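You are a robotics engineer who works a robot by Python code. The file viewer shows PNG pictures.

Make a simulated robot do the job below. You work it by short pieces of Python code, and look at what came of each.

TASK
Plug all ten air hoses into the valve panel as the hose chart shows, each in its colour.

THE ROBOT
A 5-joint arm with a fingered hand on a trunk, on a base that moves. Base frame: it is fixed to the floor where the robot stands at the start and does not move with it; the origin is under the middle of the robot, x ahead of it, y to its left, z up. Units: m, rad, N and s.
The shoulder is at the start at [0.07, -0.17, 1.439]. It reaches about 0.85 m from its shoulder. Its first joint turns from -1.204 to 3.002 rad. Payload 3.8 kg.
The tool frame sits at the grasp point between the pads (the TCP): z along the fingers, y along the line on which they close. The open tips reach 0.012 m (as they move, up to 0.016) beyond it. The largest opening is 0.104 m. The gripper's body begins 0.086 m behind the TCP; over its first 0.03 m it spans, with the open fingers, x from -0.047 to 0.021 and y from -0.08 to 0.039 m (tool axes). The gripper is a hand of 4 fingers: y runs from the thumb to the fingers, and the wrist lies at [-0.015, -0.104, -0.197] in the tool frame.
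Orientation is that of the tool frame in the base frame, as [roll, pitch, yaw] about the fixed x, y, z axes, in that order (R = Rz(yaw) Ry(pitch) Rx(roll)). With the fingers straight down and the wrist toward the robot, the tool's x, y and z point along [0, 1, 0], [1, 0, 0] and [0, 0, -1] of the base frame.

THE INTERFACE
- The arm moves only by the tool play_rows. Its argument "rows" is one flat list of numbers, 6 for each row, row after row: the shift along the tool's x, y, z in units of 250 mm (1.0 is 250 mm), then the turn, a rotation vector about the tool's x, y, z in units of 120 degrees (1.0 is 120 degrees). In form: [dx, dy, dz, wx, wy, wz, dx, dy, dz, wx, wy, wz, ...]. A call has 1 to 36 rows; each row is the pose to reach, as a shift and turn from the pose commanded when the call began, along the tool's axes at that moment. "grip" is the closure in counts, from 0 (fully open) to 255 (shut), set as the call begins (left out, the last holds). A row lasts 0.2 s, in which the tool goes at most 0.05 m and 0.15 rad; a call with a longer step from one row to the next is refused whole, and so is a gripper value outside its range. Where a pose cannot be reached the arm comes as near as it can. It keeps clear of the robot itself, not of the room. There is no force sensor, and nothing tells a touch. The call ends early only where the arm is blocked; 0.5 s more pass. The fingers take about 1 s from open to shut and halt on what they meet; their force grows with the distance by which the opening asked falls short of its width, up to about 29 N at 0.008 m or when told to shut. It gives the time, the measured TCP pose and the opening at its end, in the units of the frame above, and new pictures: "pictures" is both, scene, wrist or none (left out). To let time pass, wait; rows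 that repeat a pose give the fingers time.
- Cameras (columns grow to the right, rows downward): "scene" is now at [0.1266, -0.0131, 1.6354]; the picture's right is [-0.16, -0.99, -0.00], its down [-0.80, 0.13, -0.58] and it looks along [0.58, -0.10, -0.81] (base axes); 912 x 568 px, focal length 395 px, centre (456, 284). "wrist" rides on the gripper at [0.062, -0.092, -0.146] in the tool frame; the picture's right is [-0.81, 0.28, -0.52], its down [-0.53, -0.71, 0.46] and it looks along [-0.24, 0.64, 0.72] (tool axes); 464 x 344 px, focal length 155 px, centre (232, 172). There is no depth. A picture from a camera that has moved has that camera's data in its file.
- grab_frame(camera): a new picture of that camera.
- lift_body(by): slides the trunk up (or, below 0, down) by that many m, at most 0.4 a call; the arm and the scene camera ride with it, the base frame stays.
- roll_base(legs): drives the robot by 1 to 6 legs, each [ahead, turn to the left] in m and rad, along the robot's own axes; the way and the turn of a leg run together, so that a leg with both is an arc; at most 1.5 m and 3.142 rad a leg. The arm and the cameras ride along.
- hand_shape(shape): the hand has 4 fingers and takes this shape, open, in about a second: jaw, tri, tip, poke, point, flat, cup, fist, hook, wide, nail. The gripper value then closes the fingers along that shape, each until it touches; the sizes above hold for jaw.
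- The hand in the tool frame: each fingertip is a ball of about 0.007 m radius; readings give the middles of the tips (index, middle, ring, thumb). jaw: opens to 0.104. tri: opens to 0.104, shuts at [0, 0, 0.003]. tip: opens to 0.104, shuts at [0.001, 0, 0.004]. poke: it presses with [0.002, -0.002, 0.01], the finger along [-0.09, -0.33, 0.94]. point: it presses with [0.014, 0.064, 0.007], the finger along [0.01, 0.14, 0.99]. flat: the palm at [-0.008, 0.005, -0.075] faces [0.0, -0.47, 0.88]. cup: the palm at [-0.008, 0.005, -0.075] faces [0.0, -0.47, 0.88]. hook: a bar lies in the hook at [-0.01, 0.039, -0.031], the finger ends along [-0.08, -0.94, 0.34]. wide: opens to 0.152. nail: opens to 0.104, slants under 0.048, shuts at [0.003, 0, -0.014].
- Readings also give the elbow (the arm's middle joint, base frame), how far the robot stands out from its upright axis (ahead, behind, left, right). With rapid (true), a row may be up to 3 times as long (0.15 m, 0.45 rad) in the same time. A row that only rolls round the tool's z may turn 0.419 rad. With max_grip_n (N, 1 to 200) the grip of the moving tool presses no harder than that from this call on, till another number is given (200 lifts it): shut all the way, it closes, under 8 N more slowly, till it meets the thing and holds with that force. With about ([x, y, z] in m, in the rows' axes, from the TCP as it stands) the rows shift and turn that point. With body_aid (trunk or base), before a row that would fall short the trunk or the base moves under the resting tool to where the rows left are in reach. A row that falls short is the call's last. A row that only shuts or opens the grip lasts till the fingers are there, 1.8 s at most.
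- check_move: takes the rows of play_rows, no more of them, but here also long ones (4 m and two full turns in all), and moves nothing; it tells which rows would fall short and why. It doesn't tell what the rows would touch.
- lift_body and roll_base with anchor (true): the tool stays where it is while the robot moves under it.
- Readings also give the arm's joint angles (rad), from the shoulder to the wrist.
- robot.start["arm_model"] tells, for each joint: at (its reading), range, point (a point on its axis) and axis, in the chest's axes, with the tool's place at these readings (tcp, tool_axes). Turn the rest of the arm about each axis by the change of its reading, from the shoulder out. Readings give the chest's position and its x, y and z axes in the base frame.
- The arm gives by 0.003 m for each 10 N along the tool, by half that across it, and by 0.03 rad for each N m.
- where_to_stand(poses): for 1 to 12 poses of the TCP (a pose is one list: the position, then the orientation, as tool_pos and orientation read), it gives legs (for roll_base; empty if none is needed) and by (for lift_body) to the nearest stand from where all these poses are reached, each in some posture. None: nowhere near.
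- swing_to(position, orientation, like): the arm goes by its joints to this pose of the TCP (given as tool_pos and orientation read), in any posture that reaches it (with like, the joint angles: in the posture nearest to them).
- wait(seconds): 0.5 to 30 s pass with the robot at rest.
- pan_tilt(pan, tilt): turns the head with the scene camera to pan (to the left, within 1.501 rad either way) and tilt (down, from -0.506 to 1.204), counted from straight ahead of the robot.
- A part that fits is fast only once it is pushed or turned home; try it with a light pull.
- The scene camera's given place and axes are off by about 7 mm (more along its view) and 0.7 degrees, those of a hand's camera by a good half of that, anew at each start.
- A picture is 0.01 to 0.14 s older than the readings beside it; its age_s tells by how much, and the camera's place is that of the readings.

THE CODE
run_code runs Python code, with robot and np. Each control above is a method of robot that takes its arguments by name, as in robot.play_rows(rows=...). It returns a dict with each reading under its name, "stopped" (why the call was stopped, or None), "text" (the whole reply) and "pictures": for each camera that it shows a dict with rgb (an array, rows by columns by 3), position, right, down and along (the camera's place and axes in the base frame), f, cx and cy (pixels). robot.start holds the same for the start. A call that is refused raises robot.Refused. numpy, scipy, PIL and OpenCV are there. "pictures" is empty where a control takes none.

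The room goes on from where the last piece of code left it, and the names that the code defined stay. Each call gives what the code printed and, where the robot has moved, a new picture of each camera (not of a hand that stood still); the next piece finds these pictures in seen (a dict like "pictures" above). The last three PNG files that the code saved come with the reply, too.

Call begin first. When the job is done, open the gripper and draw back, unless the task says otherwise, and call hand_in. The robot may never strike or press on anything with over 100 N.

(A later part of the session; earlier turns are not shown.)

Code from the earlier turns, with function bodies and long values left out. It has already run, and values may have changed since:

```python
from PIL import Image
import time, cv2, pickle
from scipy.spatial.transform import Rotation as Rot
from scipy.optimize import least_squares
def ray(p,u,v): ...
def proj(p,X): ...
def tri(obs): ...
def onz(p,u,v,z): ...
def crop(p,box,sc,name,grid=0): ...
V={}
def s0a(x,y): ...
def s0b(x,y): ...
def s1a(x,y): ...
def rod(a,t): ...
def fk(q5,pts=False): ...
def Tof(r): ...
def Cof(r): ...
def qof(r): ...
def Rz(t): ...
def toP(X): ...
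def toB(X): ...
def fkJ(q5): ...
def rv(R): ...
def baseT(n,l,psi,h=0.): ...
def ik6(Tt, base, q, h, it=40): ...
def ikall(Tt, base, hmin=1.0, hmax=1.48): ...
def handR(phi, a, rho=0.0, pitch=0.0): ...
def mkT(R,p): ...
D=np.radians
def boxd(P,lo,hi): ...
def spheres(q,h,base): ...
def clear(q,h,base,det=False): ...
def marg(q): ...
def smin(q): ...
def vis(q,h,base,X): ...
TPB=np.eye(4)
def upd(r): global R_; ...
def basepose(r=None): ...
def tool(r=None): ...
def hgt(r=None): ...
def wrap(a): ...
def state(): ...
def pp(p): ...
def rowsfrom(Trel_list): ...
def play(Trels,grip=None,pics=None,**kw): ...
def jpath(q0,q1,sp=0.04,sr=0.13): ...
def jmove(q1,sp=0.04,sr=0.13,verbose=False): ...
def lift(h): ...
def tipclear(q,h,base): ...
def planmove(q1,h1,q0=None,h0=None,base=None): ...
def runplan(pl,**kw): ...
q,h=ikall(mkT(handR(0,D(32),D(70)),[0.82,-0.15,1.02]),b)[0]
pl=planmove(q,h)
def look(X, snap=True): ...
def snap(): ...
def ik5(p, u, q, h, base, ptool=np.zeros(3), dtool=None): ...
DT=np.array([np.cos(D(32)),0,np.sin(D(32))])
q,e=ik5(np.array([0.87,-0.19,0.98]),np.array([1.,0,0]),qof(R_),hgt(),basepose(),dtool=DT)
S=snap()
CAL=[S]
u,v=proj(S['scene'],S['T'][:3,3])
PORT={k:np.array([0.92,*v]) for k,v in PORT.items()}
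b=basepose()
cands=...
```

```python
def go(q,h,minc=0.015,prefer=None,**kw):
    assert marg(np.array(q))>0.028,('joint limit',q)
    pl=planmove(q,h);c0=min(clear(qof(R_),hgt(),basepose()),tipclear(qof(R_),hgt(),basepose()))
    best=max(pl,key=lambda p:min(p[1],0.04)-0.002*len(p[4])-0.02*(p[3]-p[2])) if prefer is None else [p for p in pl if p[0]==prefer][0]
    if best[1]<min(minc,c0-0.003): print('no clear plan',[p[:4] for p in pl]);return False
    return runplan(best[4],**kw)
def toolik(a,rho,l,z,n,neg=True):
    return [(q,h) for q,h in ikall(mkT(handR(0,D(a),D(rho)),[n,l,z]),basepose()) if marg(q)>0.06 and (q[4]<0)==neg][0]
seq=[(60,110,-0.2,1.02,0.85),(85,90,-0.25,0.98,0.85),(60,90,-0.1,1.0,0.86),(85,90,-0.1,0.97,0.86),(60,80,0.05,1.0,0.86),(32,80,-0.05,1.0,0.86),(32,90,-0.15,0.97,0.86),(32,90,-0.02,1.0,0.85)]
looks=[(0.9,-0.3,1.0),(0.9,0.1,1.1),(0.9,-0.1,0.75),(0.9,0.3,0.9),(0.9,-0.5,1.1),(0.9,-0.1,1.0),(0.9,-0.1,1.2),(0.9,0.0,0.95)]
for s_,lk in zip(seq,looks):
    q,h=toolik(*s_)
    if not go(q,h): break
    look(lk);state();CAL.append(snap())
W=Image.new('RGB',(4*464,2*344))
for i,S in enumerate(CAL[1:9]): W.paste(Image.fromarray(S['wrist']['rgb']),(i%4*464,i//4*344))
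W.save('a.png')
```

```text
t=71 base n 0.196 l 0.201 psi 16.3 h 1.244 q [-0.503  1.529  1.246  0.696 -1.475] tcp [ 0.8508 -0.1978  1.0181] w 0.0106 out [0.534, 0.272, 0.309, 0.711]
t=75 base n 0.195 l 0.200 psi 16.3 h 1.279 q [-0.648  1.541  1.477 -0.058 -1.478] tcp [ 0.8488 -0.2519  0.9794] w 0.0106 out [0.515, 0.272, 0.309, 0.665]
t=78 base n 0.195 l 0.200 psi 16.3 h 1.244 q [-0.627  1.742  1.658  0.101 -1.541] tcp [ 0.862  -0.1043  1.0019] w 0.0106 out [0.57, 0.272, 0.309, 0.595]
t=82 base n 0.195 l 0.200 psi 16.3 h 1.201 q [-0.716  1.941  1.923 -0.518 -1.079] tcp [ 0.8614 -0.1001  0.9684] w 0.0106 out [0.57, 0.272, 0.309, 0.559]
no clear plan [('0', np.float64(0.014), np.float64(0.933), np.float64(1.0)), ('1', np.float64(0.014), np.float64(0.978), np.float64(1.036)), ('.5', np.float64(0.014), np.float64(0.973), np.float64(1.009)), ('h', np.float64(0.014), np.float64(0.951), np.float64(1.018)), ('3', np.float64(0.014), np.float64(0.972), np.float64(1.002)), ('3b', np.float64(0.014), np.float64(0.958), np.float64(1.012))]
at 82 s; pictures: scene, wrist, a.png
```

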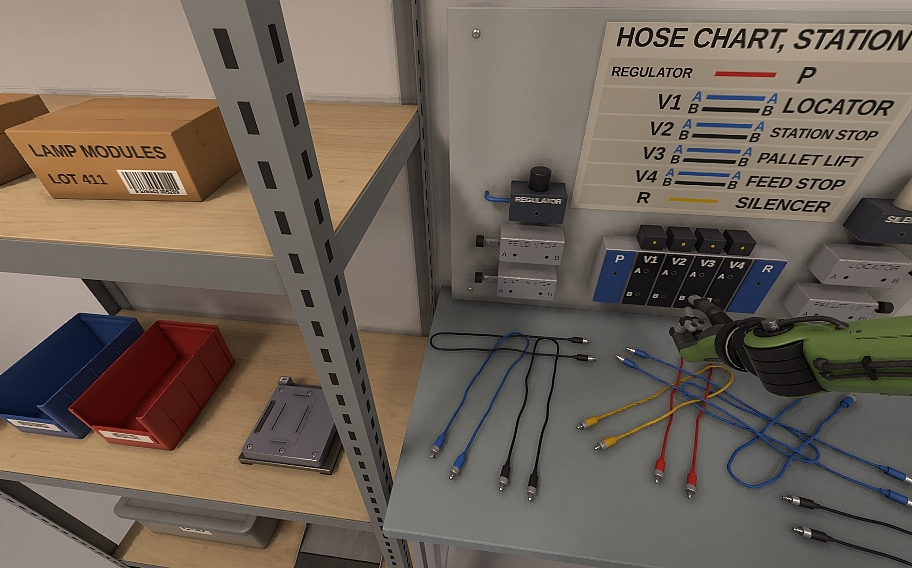

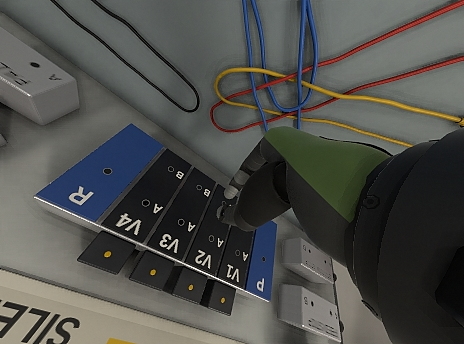

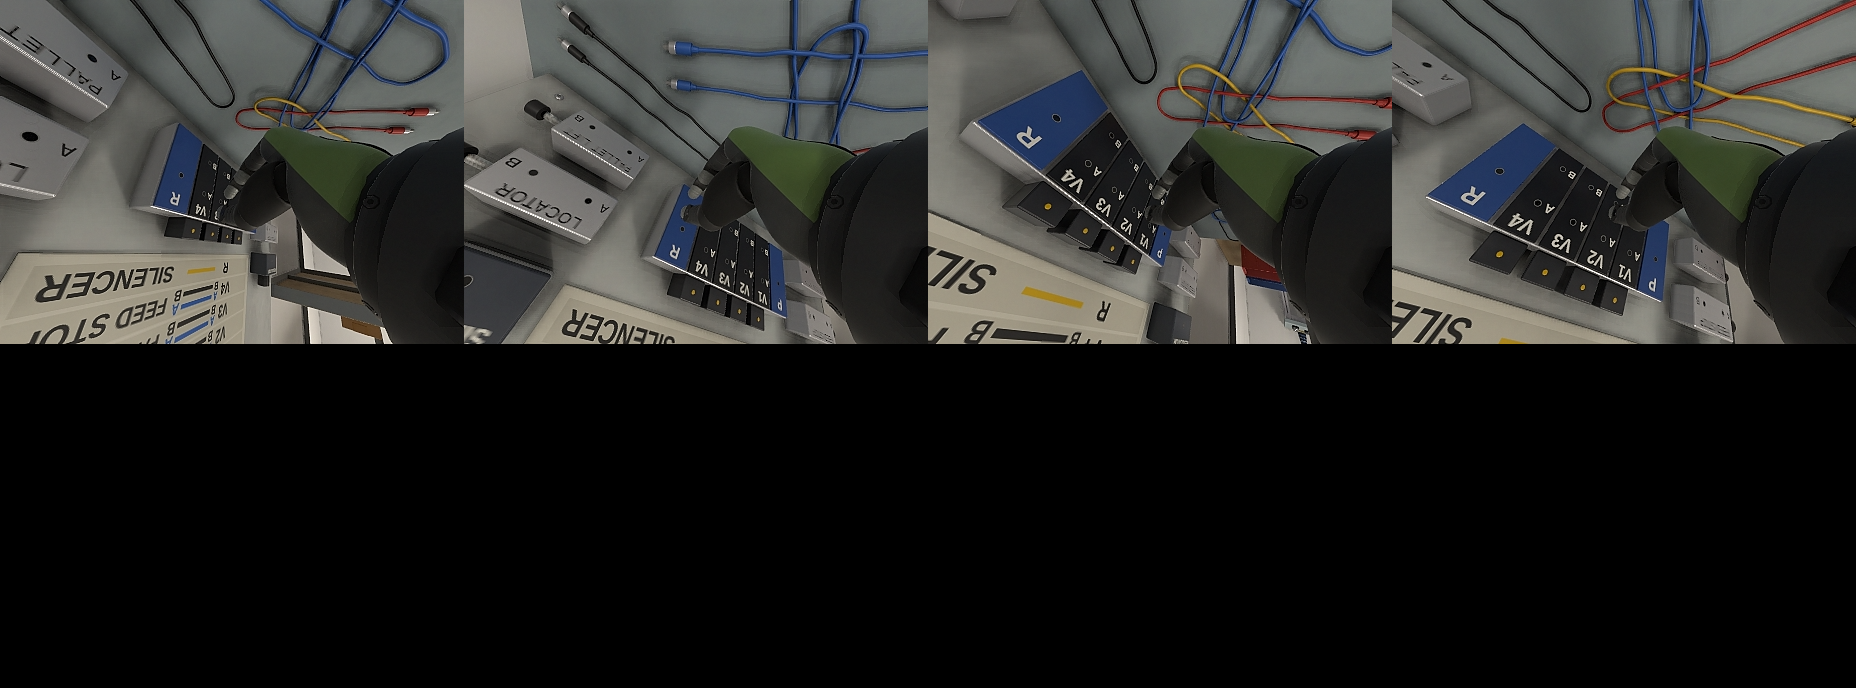

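```python
seq=[(60,80,0.05,1.0,0.845),(32,80,-0.05,1.0,0.85),(32,90,-0.15,0.97,0.86),(32,90,-0.02,1.0,0.85),(40,90,0.1,1.02,0.84)]
looks=[(0.9,-0.5,1.1),(0.9,-0.1,1.0),(0.9,-0.1,1.2),(0.9,0.0,0.95),(0.9,0.2,0.7)]
for s_,lk in zip(seq,looks):
    try: q,h=toolik(*s_)
    except IndexError: print('none',s_);continue
    if not go(q,h): break
    look(lk);state();CAL.append(snap())
def ortho(p,c,half=(0.012,0.012),res=0.00025,n=None):
    l=c[1]+np.arange(half[0],-half[0],-res);z=c[2]+np.arange(half[1],-half[1],-res)
    L,Z=np.meshgrid(l,z);X=np.stack([np.full_like(L,c[0] if n is None else n),L,Z],-1);uv=proj(p,X).astype(np.float32)
    return cv2.remap(p['rgb'],uv[...,0],uv[...,1],cv2.INTER_CUBIC)
rows=[]
for cam in('scene','wrist'):
    rows=[ortho(S[cam],np.array([0.92,-0.097,0.985]),(0.33,0.07),0.0007) for S in CAL]
    if len(rows)%2: rows.append(rows[0]*0)
    Image.fromarray(np.vstack([np.hstack(rows[i:i+2]) for i in range(0,len(rows),2)])).save(cam+'.png')
```

```text
t=87 base n 0.196 l 0.200 psi 16.3 h 1.174 q [-0.649  2.3    2.091 -0.408 -1.107] tcp [0.8447 0.0526 1.002 ] w 0.0106 out [0.598, 0.272, 0.309, 0.501]
no clear plan [('0', np.float64(0.013), np.float64(1.0), np.float64(1.04)), ('1', np.float64(0.013), np.float64(0.961), np.float64(1.0)), ('.5', np.float64(0.013), np.float64(0.975), np.float64(1.014)), ('h', np.float64(0.013), np.float64(0.98), np.float64(1.02)), ('3', np.float64(0.013), np.float64(0.982), np.float64(1.008)), ('3b', np.float64(0.013), np.float64(0.987), np.float64(1.014))]
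at 87 s; pictures: scene, wrist, scene.png, wrist.png
```

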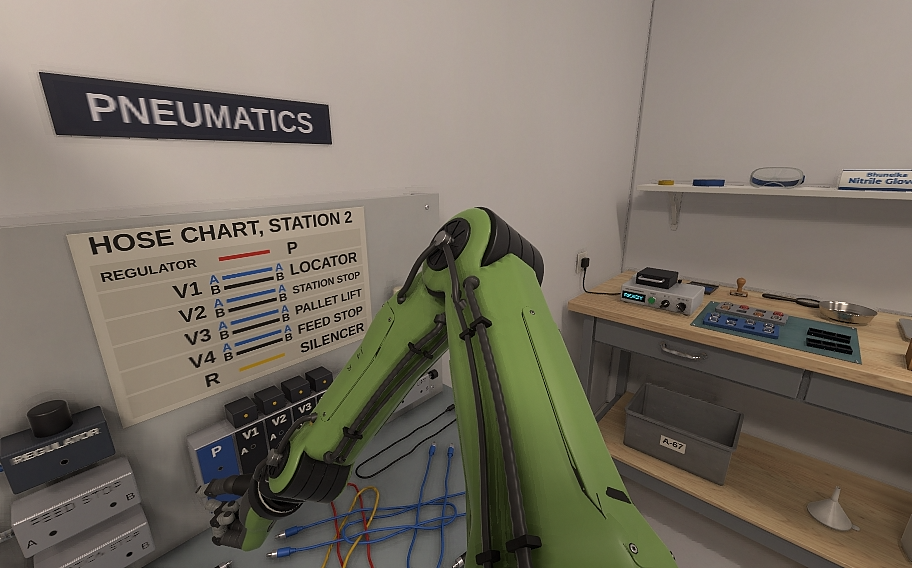

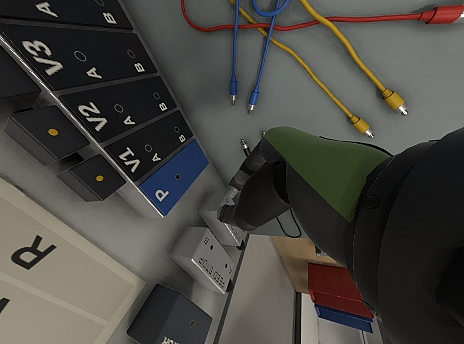

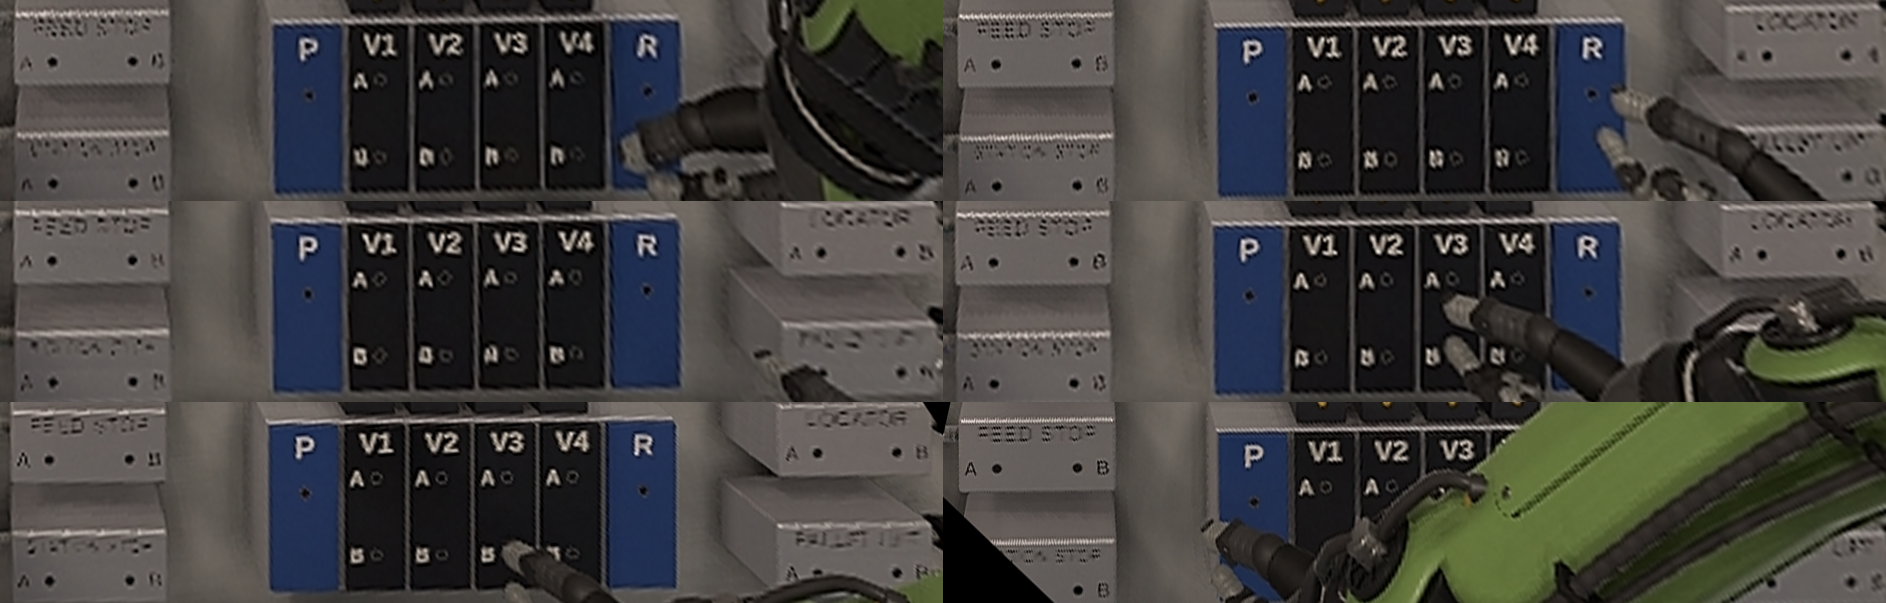

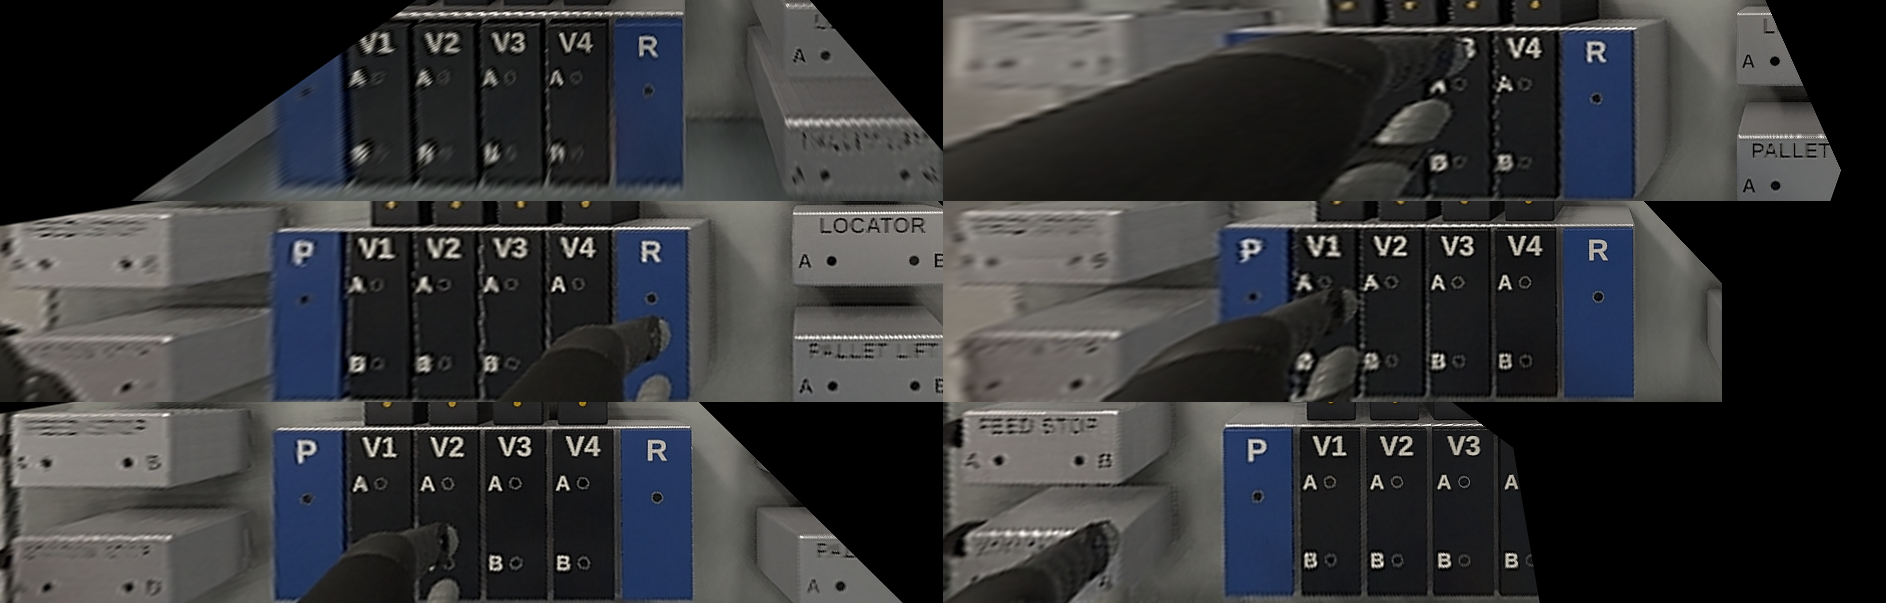

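```python
tiles=[ortho(CAL[5]['wrist'],PORT['V2A'],(0.02,0.02),0.0001),ortho(CAL[5]['wrist'],PORT['V3A'],(0.02,0.02),0.0001),ortho(CAL[5]['wrist'],PORT['V2B'],(0.02,0.02),0.0001),ortho(CAL[4]['wrist'],PORT['R'],(0.02,0.02),0.0001),
ortho(CAL[1]['wrist'],PORT['LA'],(0.02,0.02),0.0001),ortho(CAL[1]['wrist'],PORT['PA'],(0.02,0.02),0.0001),ortho(CAL[2]['wrist'],PORT['SIL'],(0.02,0.02),0.0001),ortho(CAL[4]['scene'],PORT['REG'],(0.02,0.02),0.0001)]
tiles=[np.clip((t[:400,:400]/255.)**0.6*255,0,255).astype(np.uint8) for t in tiles]
Image.fromarray(np.vstack([np.hstack(tiles[:4]),np.hstack(tiles[4:])])).save('a.png')
crop(CAL[5]['wrist'],(320,60,464,160),10,'b.png',10)
```

```text
at 87 s; pictures: a.png, b.png
```

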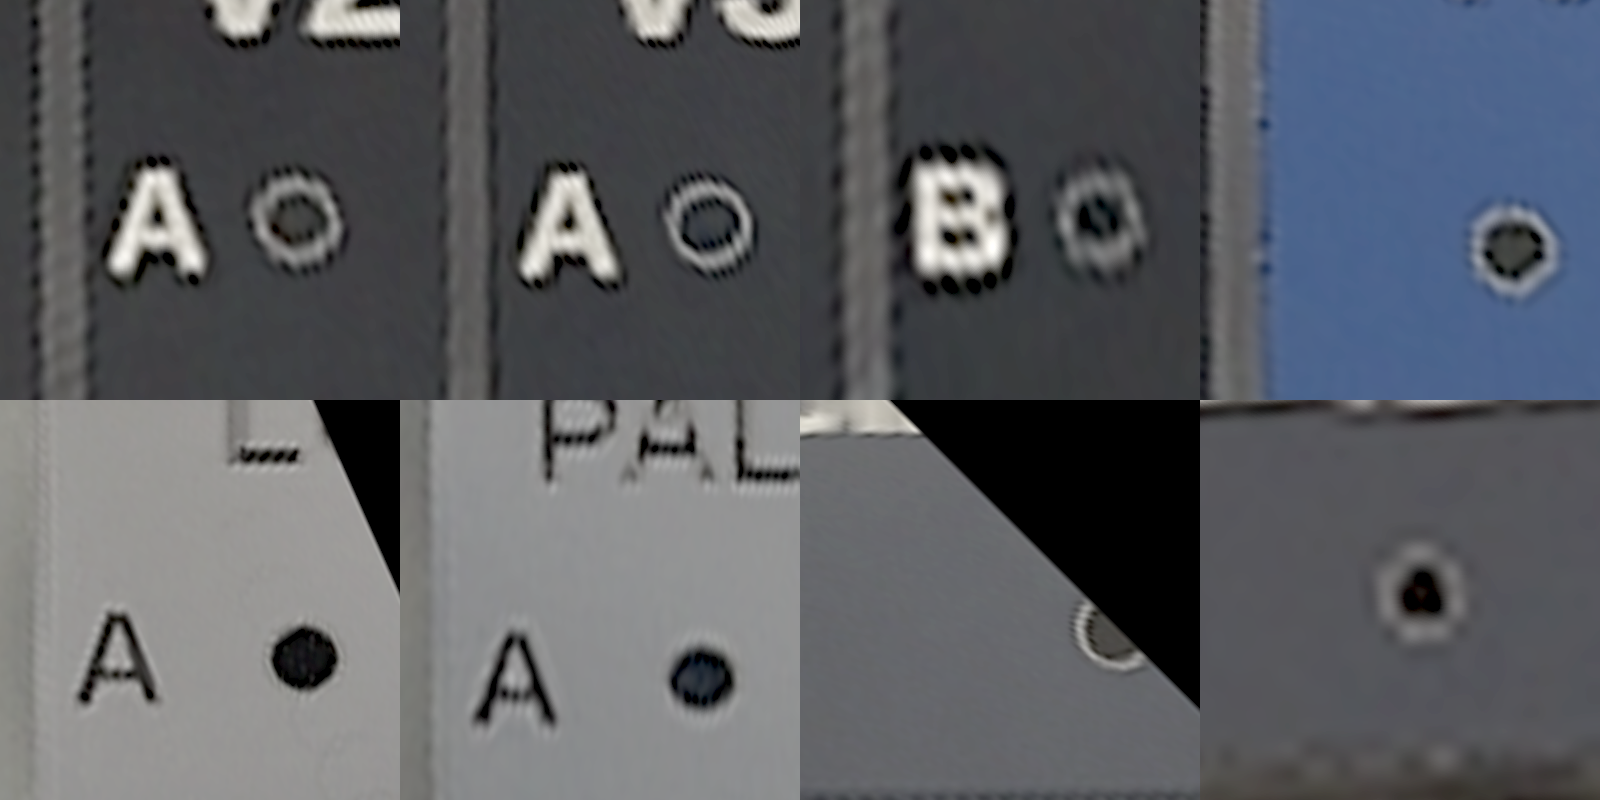

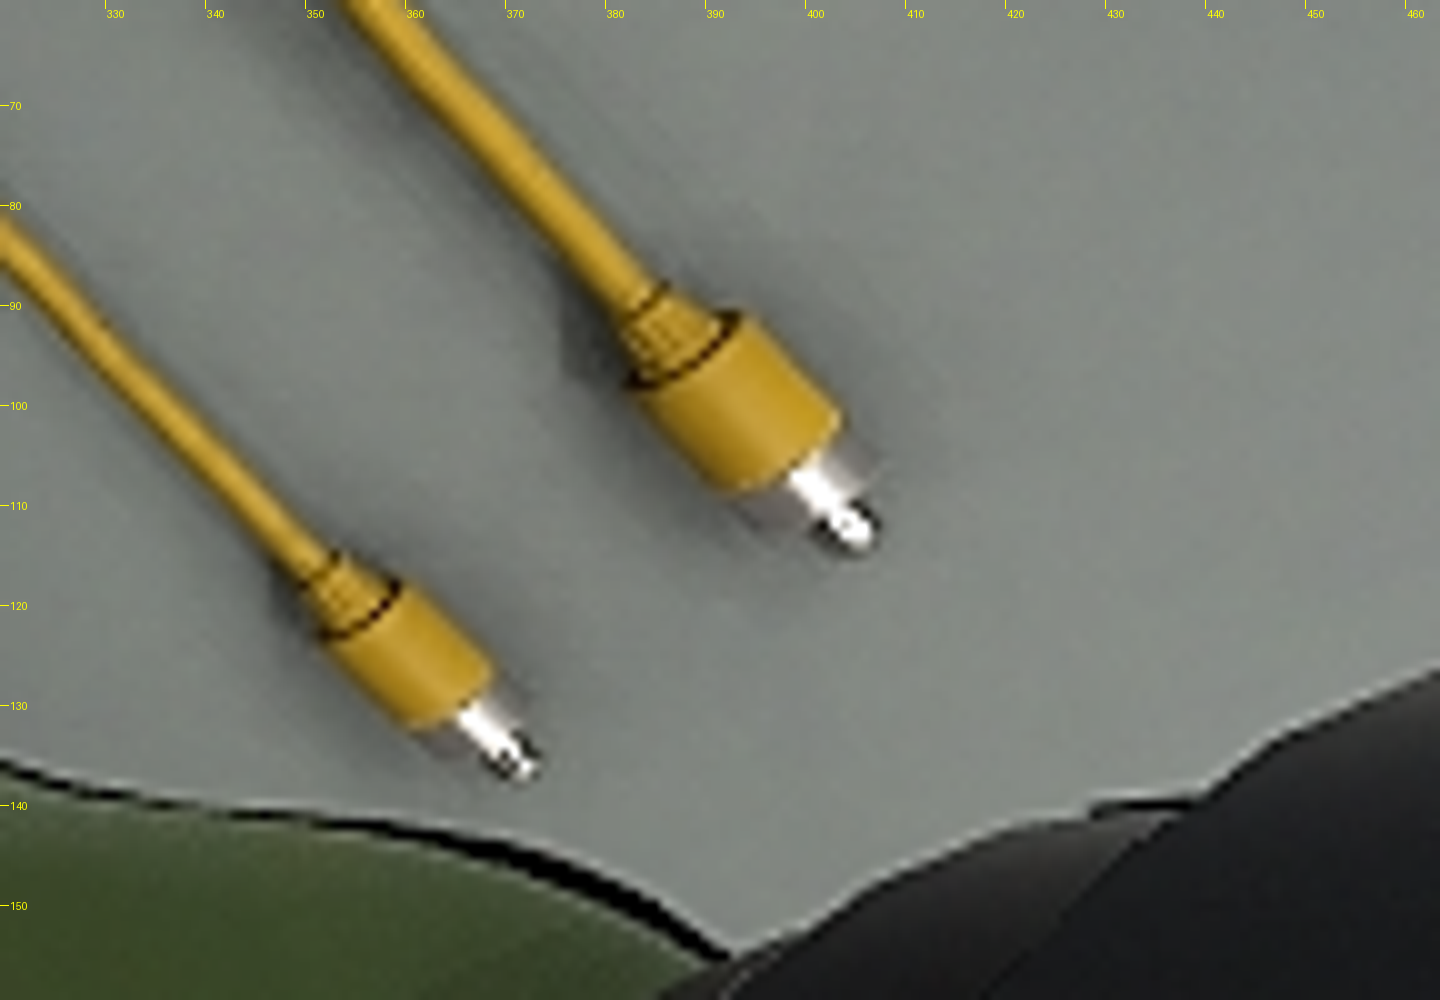

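```python
from scipy.ndimage import gaussian_filter
from scipy.special import erf
def gray(p): return p['rgb'].astype(float)@np.array([0.4,0.45,0.15])
def findport(p,name,X,search=0.003,step=0.0005,G=None):
    H,W=p['rgb'].shape[:2]
    if (X-p['position'])@p['along']<0.03: return None
    c=proj(p,X);J=np.c_[proj(p,X+[0,1e-4,0])-c,proj(p,X+[0,0,1e-4])-c]/1e-4
    sv=np.linalg.svd(J)[1]
    if sv[1]*0.0064<1.6: return None
    ext=np.abs(J).sum(1)*(search+0.008)+2
    if c[0]-ext[0]<0 or c[1]-ext[1]<0 or c[0]+ext[0]>W-1 or c[1]+ext[1]>H-1: return None
    G=gaussian_filter(gray(p),0.5) if G is None else G
    xs=np.arange(int(c[0]-ext[0]),int(c[0]+ext[0])+1);ys=np.arange(int(c[1]-ext[1]),int(c[1]+ext[1])+1)
    U,Vv=np.meshgrid(xs,ys);I=G[Vv,U].ravel();Ji=np.linalg.inv(J);P=(np.c_[U.ravel(),Vv.ravel()]-c)@Ji.T
    cyl=name[0] in'FLSP' and len(name)==2
    def fit(o,Wt=None):
        d=P-o;r=np.linalg.norm(d,axis=1)+1e-9
        s=np.linalg.norm((d/r[:,None])@Ji,axis=1)*0.62+1e-5
        w=np.clip((0.0068-r)/0.001,0,1) if Wt is None else Wt
        m=w>0
        if m.sum()<10: return None
        dk=0.5*(1+erf((0.0032-r[m])/(1.414*s[m])));rg=0.5*(1+erf((0.0043-r[m])/(1.414*s[m])))-dk
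        A=np.c_[np.ones(m.sum()),dk] if cyl else np.c_[np.ones(m.sum()),dk,rg]
        ww=w[m];co=np.linalg.lstsq(A*ww[:,None],I[m]*ww,rcond=None)[0];res=(A@co-I[m])*ww
        mu=(I[m]*ww**2).sum()/(ww**2).sum();tot=(((I[m]-mu)*ww)**2).sum()+m.sum()*1.0
        ok=(co[1]<-0.35*co[0]) if cyl else (co[2]>6 and co[1]<0.3*co[2])
        return (1-(res**2).sum()/tot-m.sum()/tot)*(1 if ok else 0.1),res,w,co
    best=(-1,None)
    g=np.arange(-search,search+1e-9,step)
    for a in g:
        for b_ in g:
            f=fit(np.array([a,b_]))
            if f and f[0]>best[0]: best=(f[0],np.array([a,b_]),f[2])
    if best[1] is None: return None
    o=least_squares(lambda o:fit(o*1e-3,best[2])[1],best[1]*1e3,diff_step=None,x_scale=1).x*1e-3
    f=fit(o)
    if f is None: return None
    return dict(uv=c+J@o,score=f[0],off=o,co=f[3],res=sv[1])
CC={'scene':np.zeros(8),'wrist':np.zeros(8)}
def corr(p,c,extra=None):
    R=np.c_[p['right'],p['down'],p['along']];U_,_,Vt=np.linalg.svd(R);R=U_@Vt
    c=np.array(c,float)
    if extra is not None: c[:6]+=extra
    R2=R@Rot.from_rotvec(c[3:6]).as_matrix()
    return dict(rgb=p['rgb'],position=p['position']+R@c[:3],right=R2[:,0],down=R2[:,1],along=R2[:,2],f=p['f']*(1+c[6]),cx=p['cx']-.5,cy=p['cy']-.5)
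VIEWS=[('scene',pp(V[k])) for k in('s0','s1','l0','r0','d0')]+[(c,S[c]) for S in CAL for c in('scene','wrist')]
def detect(views,search,names,step=0.0005,thr=0.6):
    obs=[]
    for i,(cam,p) in enumerate(views):
        pc=corr(p,CC[cam]);G=gaussian_filter(gray(p),0.5)
        for k in names:
            f=findport(pc,k,PORT[k],search,step,G)
            if f and f['score']>thr: obs.append((i,k,f['uv'],f['score'],f['off']))
    return obs
t=time.time()
obs=detect(VIEWS,0.012,[k for k in PORT if k[0]!='V'],0.001,0.75);print(time.time()-t)
for i in range(len(VIEWS)): print(i,VIEWS[i][0],[(o[1],round(float(o[3]),2),np.round(o[4]*1e3,1).tolist()) for o in obs if o[0]==i])
```

```text
23.982815265655518
0 scene [('REG', 0.87, [-1.0, -2.0]), ('SIL', 0.82, [-2.0, -2.3]), ('P', 0.92, [-0.7, -0.7]), ('R', 0.93, [-1.8, -2.7]), ('FA', 0.96, [-0.9, -2.2]), ('FB', 0.97, [-0.6, -2.3]), ('SA', 0.96, [-1.0, -1.1]), ('SB', 0.96, [-0.9, -0.7]), ('LA', 0.98, [-0.9, -1.4]), ('LB', 0.96, [-1.6, -2.1]), ('PA', 0.95, [-0.6, -1.1]), ('PB', 0.91, [-0.0, 0.0])]
1 scene [('REG', 0.93, [-1.5, -1.6]), ('SIL', 0.85, [-2.9, -2.0]), ('P', 0.91, [-1.8, -0.3]), ('R', 0.92, [-2.9, -2.4]), ('FA', 0.98, [-1.7, -1.4]), ('FB', 0.98, [-1.4, -1.7]), ('SA', 0.97, [-2.0, -0.4]), ('SB', 0.97, [-2.1, -0.4]), ('LA', 0.97, [-2.5, -1.5]), ('LB', 0.97, [-3.4, -2.0]), ('PA', 0.96, [-2.2, -1.3]), ('PB', 0.98, [-2.2, -0.6])]
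2 scene [('REG', 0.89, [-3.2, 2.1]), ('P', 0.9, [-3.4, 4.1]), ('R', 0.88, [-3.8, 1.4]), ('FA', 0.97, [-3.8, 2.7]), ('FB', 0.96, [-3.3, 2.3]), ('SA', 0.97, [-4.0, 3.9]), ('SB', 0.96, [-3.9, 4.2])]
3 scene [('REG', 0.77, [-4.3, -6.9]), ('SIL', 0.78, [-7.1, -6.7]), ('P', 0.93, [-5.0, -5.9]), ('R', 0.91, [-6.6, -7.8]), ('FA', 0.96, [-4.2, -7.5]), ('FB', 0.96, [-3.9, -7.8]), ('SA', 0.93, [-4.3, -7.1]), ('SB', 0.95, [-4.6, -6.8]), ('LA', 0.97, [-6.2, -6.1]), ('LB', 0.99, [-7.5, -6.6]), ('PA', 0.97, [-6.1, -6.6])]
4 scene [('REG', 0.79, [1.6, -1.6]), ('SIL', 0.75, [0.8, -2.8]), ('P', 0.94, [1.6, -0.2]), ('R', 0.83, [0.9, -3.0]), ('FA', 0.96, [1.5, -1.4]), ('FB', 0.94, [1.8, -1.7]), ('SA', 0.96, [1.4, -0.4]), ('SB', 0.97, [1.4, -0.3]), ('LA', 0.98, [1.6, -2.0]), ('LB', 0.95, [0.8, -2.5]), ('PA', 0.96, [2.3, -1.5]), ('PB', 0.95, [2.4, -0.8])]
5 scene [('P', 0.87, [-5.8, -2.6]), ('R', 0.88, [-6.0, -4.1]), ('FA', 0.95, [-5.1, -3.8]), ('FB', 0.95, [-4.9, -4.1]), ('SA', 0.94, [-5.4, -3.1]), ('SB', 0.96, [-5.4, -3.0])]
6 wrist [('R', 0.78, [-4.5, -3.0])]
7 scene [('REG', 0.75, [-4.8, -4.7]), ('SIL', 0.78, [-6.8, -4.2]), ('P', 0.92, [-5.9, -3.7]), ('R', 0.92, [-6.8, -5.5]), ('FA', 0.97, [-5.2, -5.1]), ('FB', 0.96, [-5.1, -5.3]), ('SA', 0.94, [-5.6, -4.6]), ('SB', 0.95, [-5.8, -4.4]), ('LA', 0.97, [-6.4, -4.1]), ('LB', 0.98, [-7.2, -4.7])]
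8 wrist [('R', 0.88, [-7.9, -6.8]), ('PA', 0.95, [-10.1, -7.9])]
9 scene [('P', 0.92, [-5.1, -0.8]), ('R', 0.86, [-5.5, -2.1]), ('FA', 0.96, [-5.1, -1.9]), ('FB', 0.96, [-4.9, -2.3]), ('SA', 0.93, [-5.6, -1.2]), ('SB', 0.95, [-5.5, -0.9]), ('LA', 0.97, [-4.7, -0.8]), ('LB', 0.97, [-5.4, -1.1]), ('PB', 0.97, [-4.3, 0.5])]
10 wrist [('P', 0.9, [0.2, -2.7]), ('R', 0.93, [-6.3, -6.0]), ('LA', 0.99, [-9.5, -4.7]), ('LB', 0.96, [-12.5, -5.4]), ('PA', 0.98, [-9.2, -7.2]), ('PB', 0.98, [-11.2, -6.8])]
11 scene [('REG', 0.87, [-3.4, -2.9]), ('SIL', 0.79, [-3.5, -2.9]), ('P', 0.93, [-3.7, -1.7]), ('R', 0.87, [-4.2, -3.9]), ('FA', 0.95, [-3.6, -3.1]), ('FB', 0.95, [-3.4, -3.3]), ('SA', 0.94, [-3.9, -2.3]), ('SB', 0.94, [-3.9, -2.0]), ('LA', 0.96, [-3.0, -2.2]), ('LB', 0.96, [-3.6, -2.6])]
12 wrist [('P', 0.86, [-3.2, -1.1]), ('R', 0.87, [-9.7, -5.2])]
13 scene [('REG', 0.89, [-3.1, -0.2]), ('P', 0.89, [-3.3, 1.0]), ('R', 0.81, [-2.9, -0.9]), ('FA', 0.95, [-3.3, -0.3]), ('FB', 0.95, [-2.9, -0.6]), ('SA', 0.96, [-3.4, 0.8]), ('SB', 0.95, [-3.5, 1.0]), ('LA', 0.96, [-1.7, 0.2]), ('LB', 0.97, [-2.3, -0.2]), ('PB', 0.96, [-1.0, 1.5])]
14 wrist [('P', 0.87, [-2.1, -1.7]), ('R', 0.84, [-10.6, -4.7]), ('FA', 0.92, [1.1, -1.0]), ('FB', 0.97, [0.7, -1.7]), ('SB', 0.94, [0.0, -2.2])]
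15 scene [('REG', 0.78, [-5.7, -5.6]), ('P', 0.79, [-6.7, -5.2]), ('FA', 0.98, [-5.7, -6.3]), ('FB', 0.97, [-5.6, -6.6]), ('PB', 0.97, [-8.7, -5.9])]
16 wrist [('P', 0.89, [-7.8, -0.2]), ('FA', 0.97, [-4.9, 0.1]), ('FB', 0.97, [-5.1, -0.8])]
at 87 s; pictures: none, as the robot has not moved
```

```python
def BA(views,obs,fitf=True,verbose=True):
    names=sorted(set(o[1] for o in obs));nv=len(views)
    x0=np.r_[CC['scene'][:7],CC['wrist'][:7],np.concatenate([PORT[k] for k in names]),np.zeros(6*nv)]
    by={i:[o for o in obs if o[0]==i] for i in range(nv)}
    def res(x,det=False):
        cc={'scene':x[:7],'wrist':x[7:14]};P=x[14:14+3*len(names)].reshape(-1,3);E=x[14+3*len(names):].reshape(-1,6);out=[];dd=[]
        for i,(cam,p) in enumerate(views):
            if not by[i]: continue
            pc=corr(p,cc[cam],E[i]);e=proj(pc,P[[names.index(o[1]) for o in by[i]]])-np.array([o[2] for o in by[i]]);out.append(e.ravel()/0.12);dd.append((i,cam,e))
        if det: return dd
        out+=[(E/[.0006,.0006,.0006,.001,.001,.001]).ravel(),x[:6]/[.007,.007,.01,.012,.012,.012],x[7:13]/[.004,.004,.006,.007,.007,.007],[x[6]/(0.01 if fitf else 1e-5),x[13]/(0.01 if fitf else 1e-5)]]
        return np.concatenate(out)
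    s=least_squares(res,x0,x_scale=1e-3,loss='soft_l1',f_scale=2.0,max_nfev=30);x=s.x
    CC['scene'][:7]=x[:7];CC['wrist'][:7]=x[7:14]
    for j,k in enumerate(names): PORT[k]=x[14+3*j:17+3*j].copy()
    sd=np.sqrt(np.diag(np.linalg.inv(s.jac.T@s.jac)))
    if verbose:
        print('scene',x[:7],sd[:7]);print('wrist',x[7:14],sd[7:14]);E=x[14+3*len(names):].reshape(-1,6)
        for i,cam,e in res(x,True): print(i,cam,len(e),'rms %.2f max %.2f'%(np.sqrt((e**2).mean()),np.abs(e).max()),np.round(E[i]*1e3,1))
        for j,k in enumerate(names): print(k,PORT[k],sd[14+3*j:17+3*j])
BA(VIEWS,obs,verbose=False)
for i in range(4):
    t=(0.0217+0.029+0.0458*i)/(0.0217+0.2154);c=PORT['P']*(1-t)+PORT['R']*t
    PORT['V%dA'%(i+1)]=c+[0,0,0.0105];PORT['V%dB'%(i+1)]=c-[0,0,0.0445]
obs=detect(VIEWS,0.003,list(PORT),0.0006,0.62)
BA(VIEWS,obs)
```

```text
scene [ 0.0005  0.0017 -0.0013 -0.0022  0.      0.0068  0.0008] [0.0006 0.0008 0.001  0.0007 0.0008 0.0009 0.0009]
wrist [ 0.0022  0.0006  0.0051 -0.0035  0.0077 -0.0001 -0.0025] [0.0007 0.0008 0.0008 0.0014 0.0016 0.0012 0.0023]
0 scene 20 rms 0.07 max 0.18 [ 0.1 -0.   0.1  0.1 -0.1 -0. ]
1 scene 20 rms 0.09 max 0.20 [-0.2 -0.  -0.2  0.4 -0.2  0.7]
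2 scene 15 rms 0.07 max 0.23 [ 0.1  0.2  0.4  0.2 -0.6  0.3]
3 scene 19 rms 0.08 max 0.24 [ 0.  -0.1 -0.   0.  -0.1 -0.1]
4 scene 20 rms 0.08 max 0.20 [ 0.3 -0.   0.4  0.3  0.  -0.5]
5 scene 15 rms 0.08 max 0.20 [-0.3  0.1 -0.3 -0.1  0.2 -0.4]
6 wrist 2 rms 0.01 max 0.02 [ 0.4 -0.4 -0.2  0.3  0.2  0. ]
7 scene 18 rms 0.06 max 0.12 [ 0.2 -0.2 -0.4 -0.4  0.1  0.1]
8 wrist 5 rms 0.06 max 0.12 [ 0.2  0.1 -0.3 -0.3  0.1 -0.1]
9 scene 19 rms 0.06 max 0.15 [-0.1  0.  -0.1 -0.2 -0.   0.1]
10 wrist 13 rms 0.04 max 0.09 [-0.2  0.5  0.1  0.1 -1.1  0.4]
11 scene 16 rms 0.07 max 0.18 [ 0.   0.1  0.  -0.2  0.3 -0.3]
12 wrist 8 rms 0.05 max 0.11 [-0.3 -0.2  0.5  0.3  0.3 -0.4]
13 scene 17 rms 0.06 max 0.18 [-0.2  0.   0.2 -0.1  0.2  0.1]
14 wrist 12 rms 0.06 max 0.17 [-0.8 -0.4  0.3 -0.5  0.3 -0.3]
15 scene 8 rms 0.07 max 0.17 [-0.1 -0.  -0.1 -0.1  0.1  0.1]
16 wrist 9 rms 0.06 max 0.12 [ 0.7  0.5 -0.3  0.   0.2  0.3]
FA [0.9147 0.1969 1.0127] [0.0011 0.0007 0.001 ]
FB [0.9148 0.1409 1.0126] [0.001  0.0006 0.001 ]
LA [ 0.9159 -0.3425  1.0122] [0.0009 0.0007 0.0009]
LB [ 0.916  -0.3985  1.0121] [0.0009 0.0007 0.0009]
P [0.9152 0.0181 0.9875] [0.0009 0.0006 0.0009]
PA [ 0.916  -0.3425  0.9273] [0.0009 0.0007 0.0009]
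PB [ 0.916  -0.3985  0.9272] [0.001  0.0007 0.001 ]
R [ 0.9157 -0.2197  0.9873] [0.0009 0.0006 0.0009]
REG [0.9151 0.1689 1.0973] [0.0011 0.0007 0.0009]
SA [0.9146 0.1969 0.9278] [0.0012 0.0007 0.0012]
SB [0.9147 0.141  0.9278] [0.001  0.0006 0.0011]
SIL [ 0.9158 -0.3704  1.0972] [0.001  0.0007 0.0009]
V1A [ 0.9152 -0.0319  0.9975] [0.0009 0.0006 0.0009]
V1B [ 0.9152 -0.0319  0.9436] [0.0009 0.0006 0.001 ]
V2A [ 0.9154 -0.0778  0.9974] [0.0009 0.0006 0.0009]
V2B [ 0.9152 -0.0779  0.9436] [0.0009 0.0006 0.0009]
V3A [ 0.9154 -0.1238  0.9974] [0.0009 0.0006 0.0009]
V3B [ 0.9154 -0.1239  0.9434] [0.0009 0.0006 0.0009]
V4A [ 0.9156 -0.1697  0.9973] [0.0009 0.0006 0.0009]
V4B [ 0.9157 -0.1698  0.9434] [0.0009 0.0006 0.0009]
at 87 s; pictures: none, as the robot has not moved
```

```python
pickle.dump((CC,PORT),open('cal.pkl','wb'))
def cc(S,cam): return corr(S[cam],CC[cam])
def top(p,c,half=(0.04,0.04),res=0.0002,phi=0.):
    # up in the picture = direction phi (0: toward the panel)
    a=np.arange(half[0],-half[0]+1e-9,-res);b=np.arange(half[1],-half[1]+1e-9,-res);Bq,A=np.meshgrid(b,a)
    u=np.array([np.cos(phi),np.sin(phi),0]);v=np.array([-np.sin(phi),np.cos(phi),0])
    X=np.array(c)+A[...,None]*u+Bq[...,None]*v;uv=proj(p,X).astype(np.float32)
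    return cv2.remap(p['rgb'],uv[...,0],uv[...,1],cv2.INTER_CUBIC)
from PIL import ImageDraw
def gam(t,g=0.7): return np.clip((t/255.)**g*255,0,255).astype(np.uint8)
def tablemap(p,name='map.png',z=0.8595,res=0.0006,c=(0.76,-0.1),half=(0.26,0.47)):
    im=Image.fromarray(gam(top(p,[c[0],c[1],z],half,res),0.8));d=ImageDraw.Draw(im)
    for n in np.arange(0.5,1.01,0.05):
        y=(c[0]+half[0]-n)/res;d.line([(0,y),(12,y)],fill=(255,255,0));d.text((14,y-5),'%.2f'%n,fill=(255,255,0))
        for l in np.arange(-0.55,0.36,0.05):
            x=(c[1]+half[1]-l)/res;d.point([(x,y),(x+1,y),(x,y+1),(x+1,y+1)],fill=(255,255,0))
    for l in np.arange(-0.55,0.36,0.05):
        x=(c[1]+half[1]-l)/res;d.line([(x,0),(x,12)],fill=(255,255,0));d.text((x-12,14),'%.2f'%l,fill=(255,255,0))
    im.save(name);return im
tablemap(corr(pp(V['s1']),CC['scene']))
X,e=tri([(cc(CAL[5],'wrist'),404.5,111.5),(corr(pp(V['s1']),CC['scene']),*s1a(588,703))]);print(X,e)
X,e=tri([(cc(CAL[5],'wrist'),371.3,135.8),(corr(pp(V['s1']),CC['scene']),*s1a(553,667))]);print(X,e)
c=[0.715,0.045,0.8595]
tl=[top(p,c,(0.05,0.05),0.0002) for p in(cc(CAL[5],'wrist'),cc(CAL[0],'wrist'),cc(CAL[3],'scene'),corr(pp(V['s1']),CC['scene']),corr(pp(V['s0']),CC['scene']),cc(CAL[0],'scene'))]
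Image.fromarray(np.vstack([np.hstack(tl[:3]),np.hstack(tl[3:])])).save('a.png')
```

```text
[0.6547 0.0578 0.8557] [array([-0.1,  0.5]), array([0.3, 0.1])]
[0.6854 0.0814 0.8564] [array([-0.,  0.]), array([0., 0.])]
at 87 s; pictures: map.png, a.png
```

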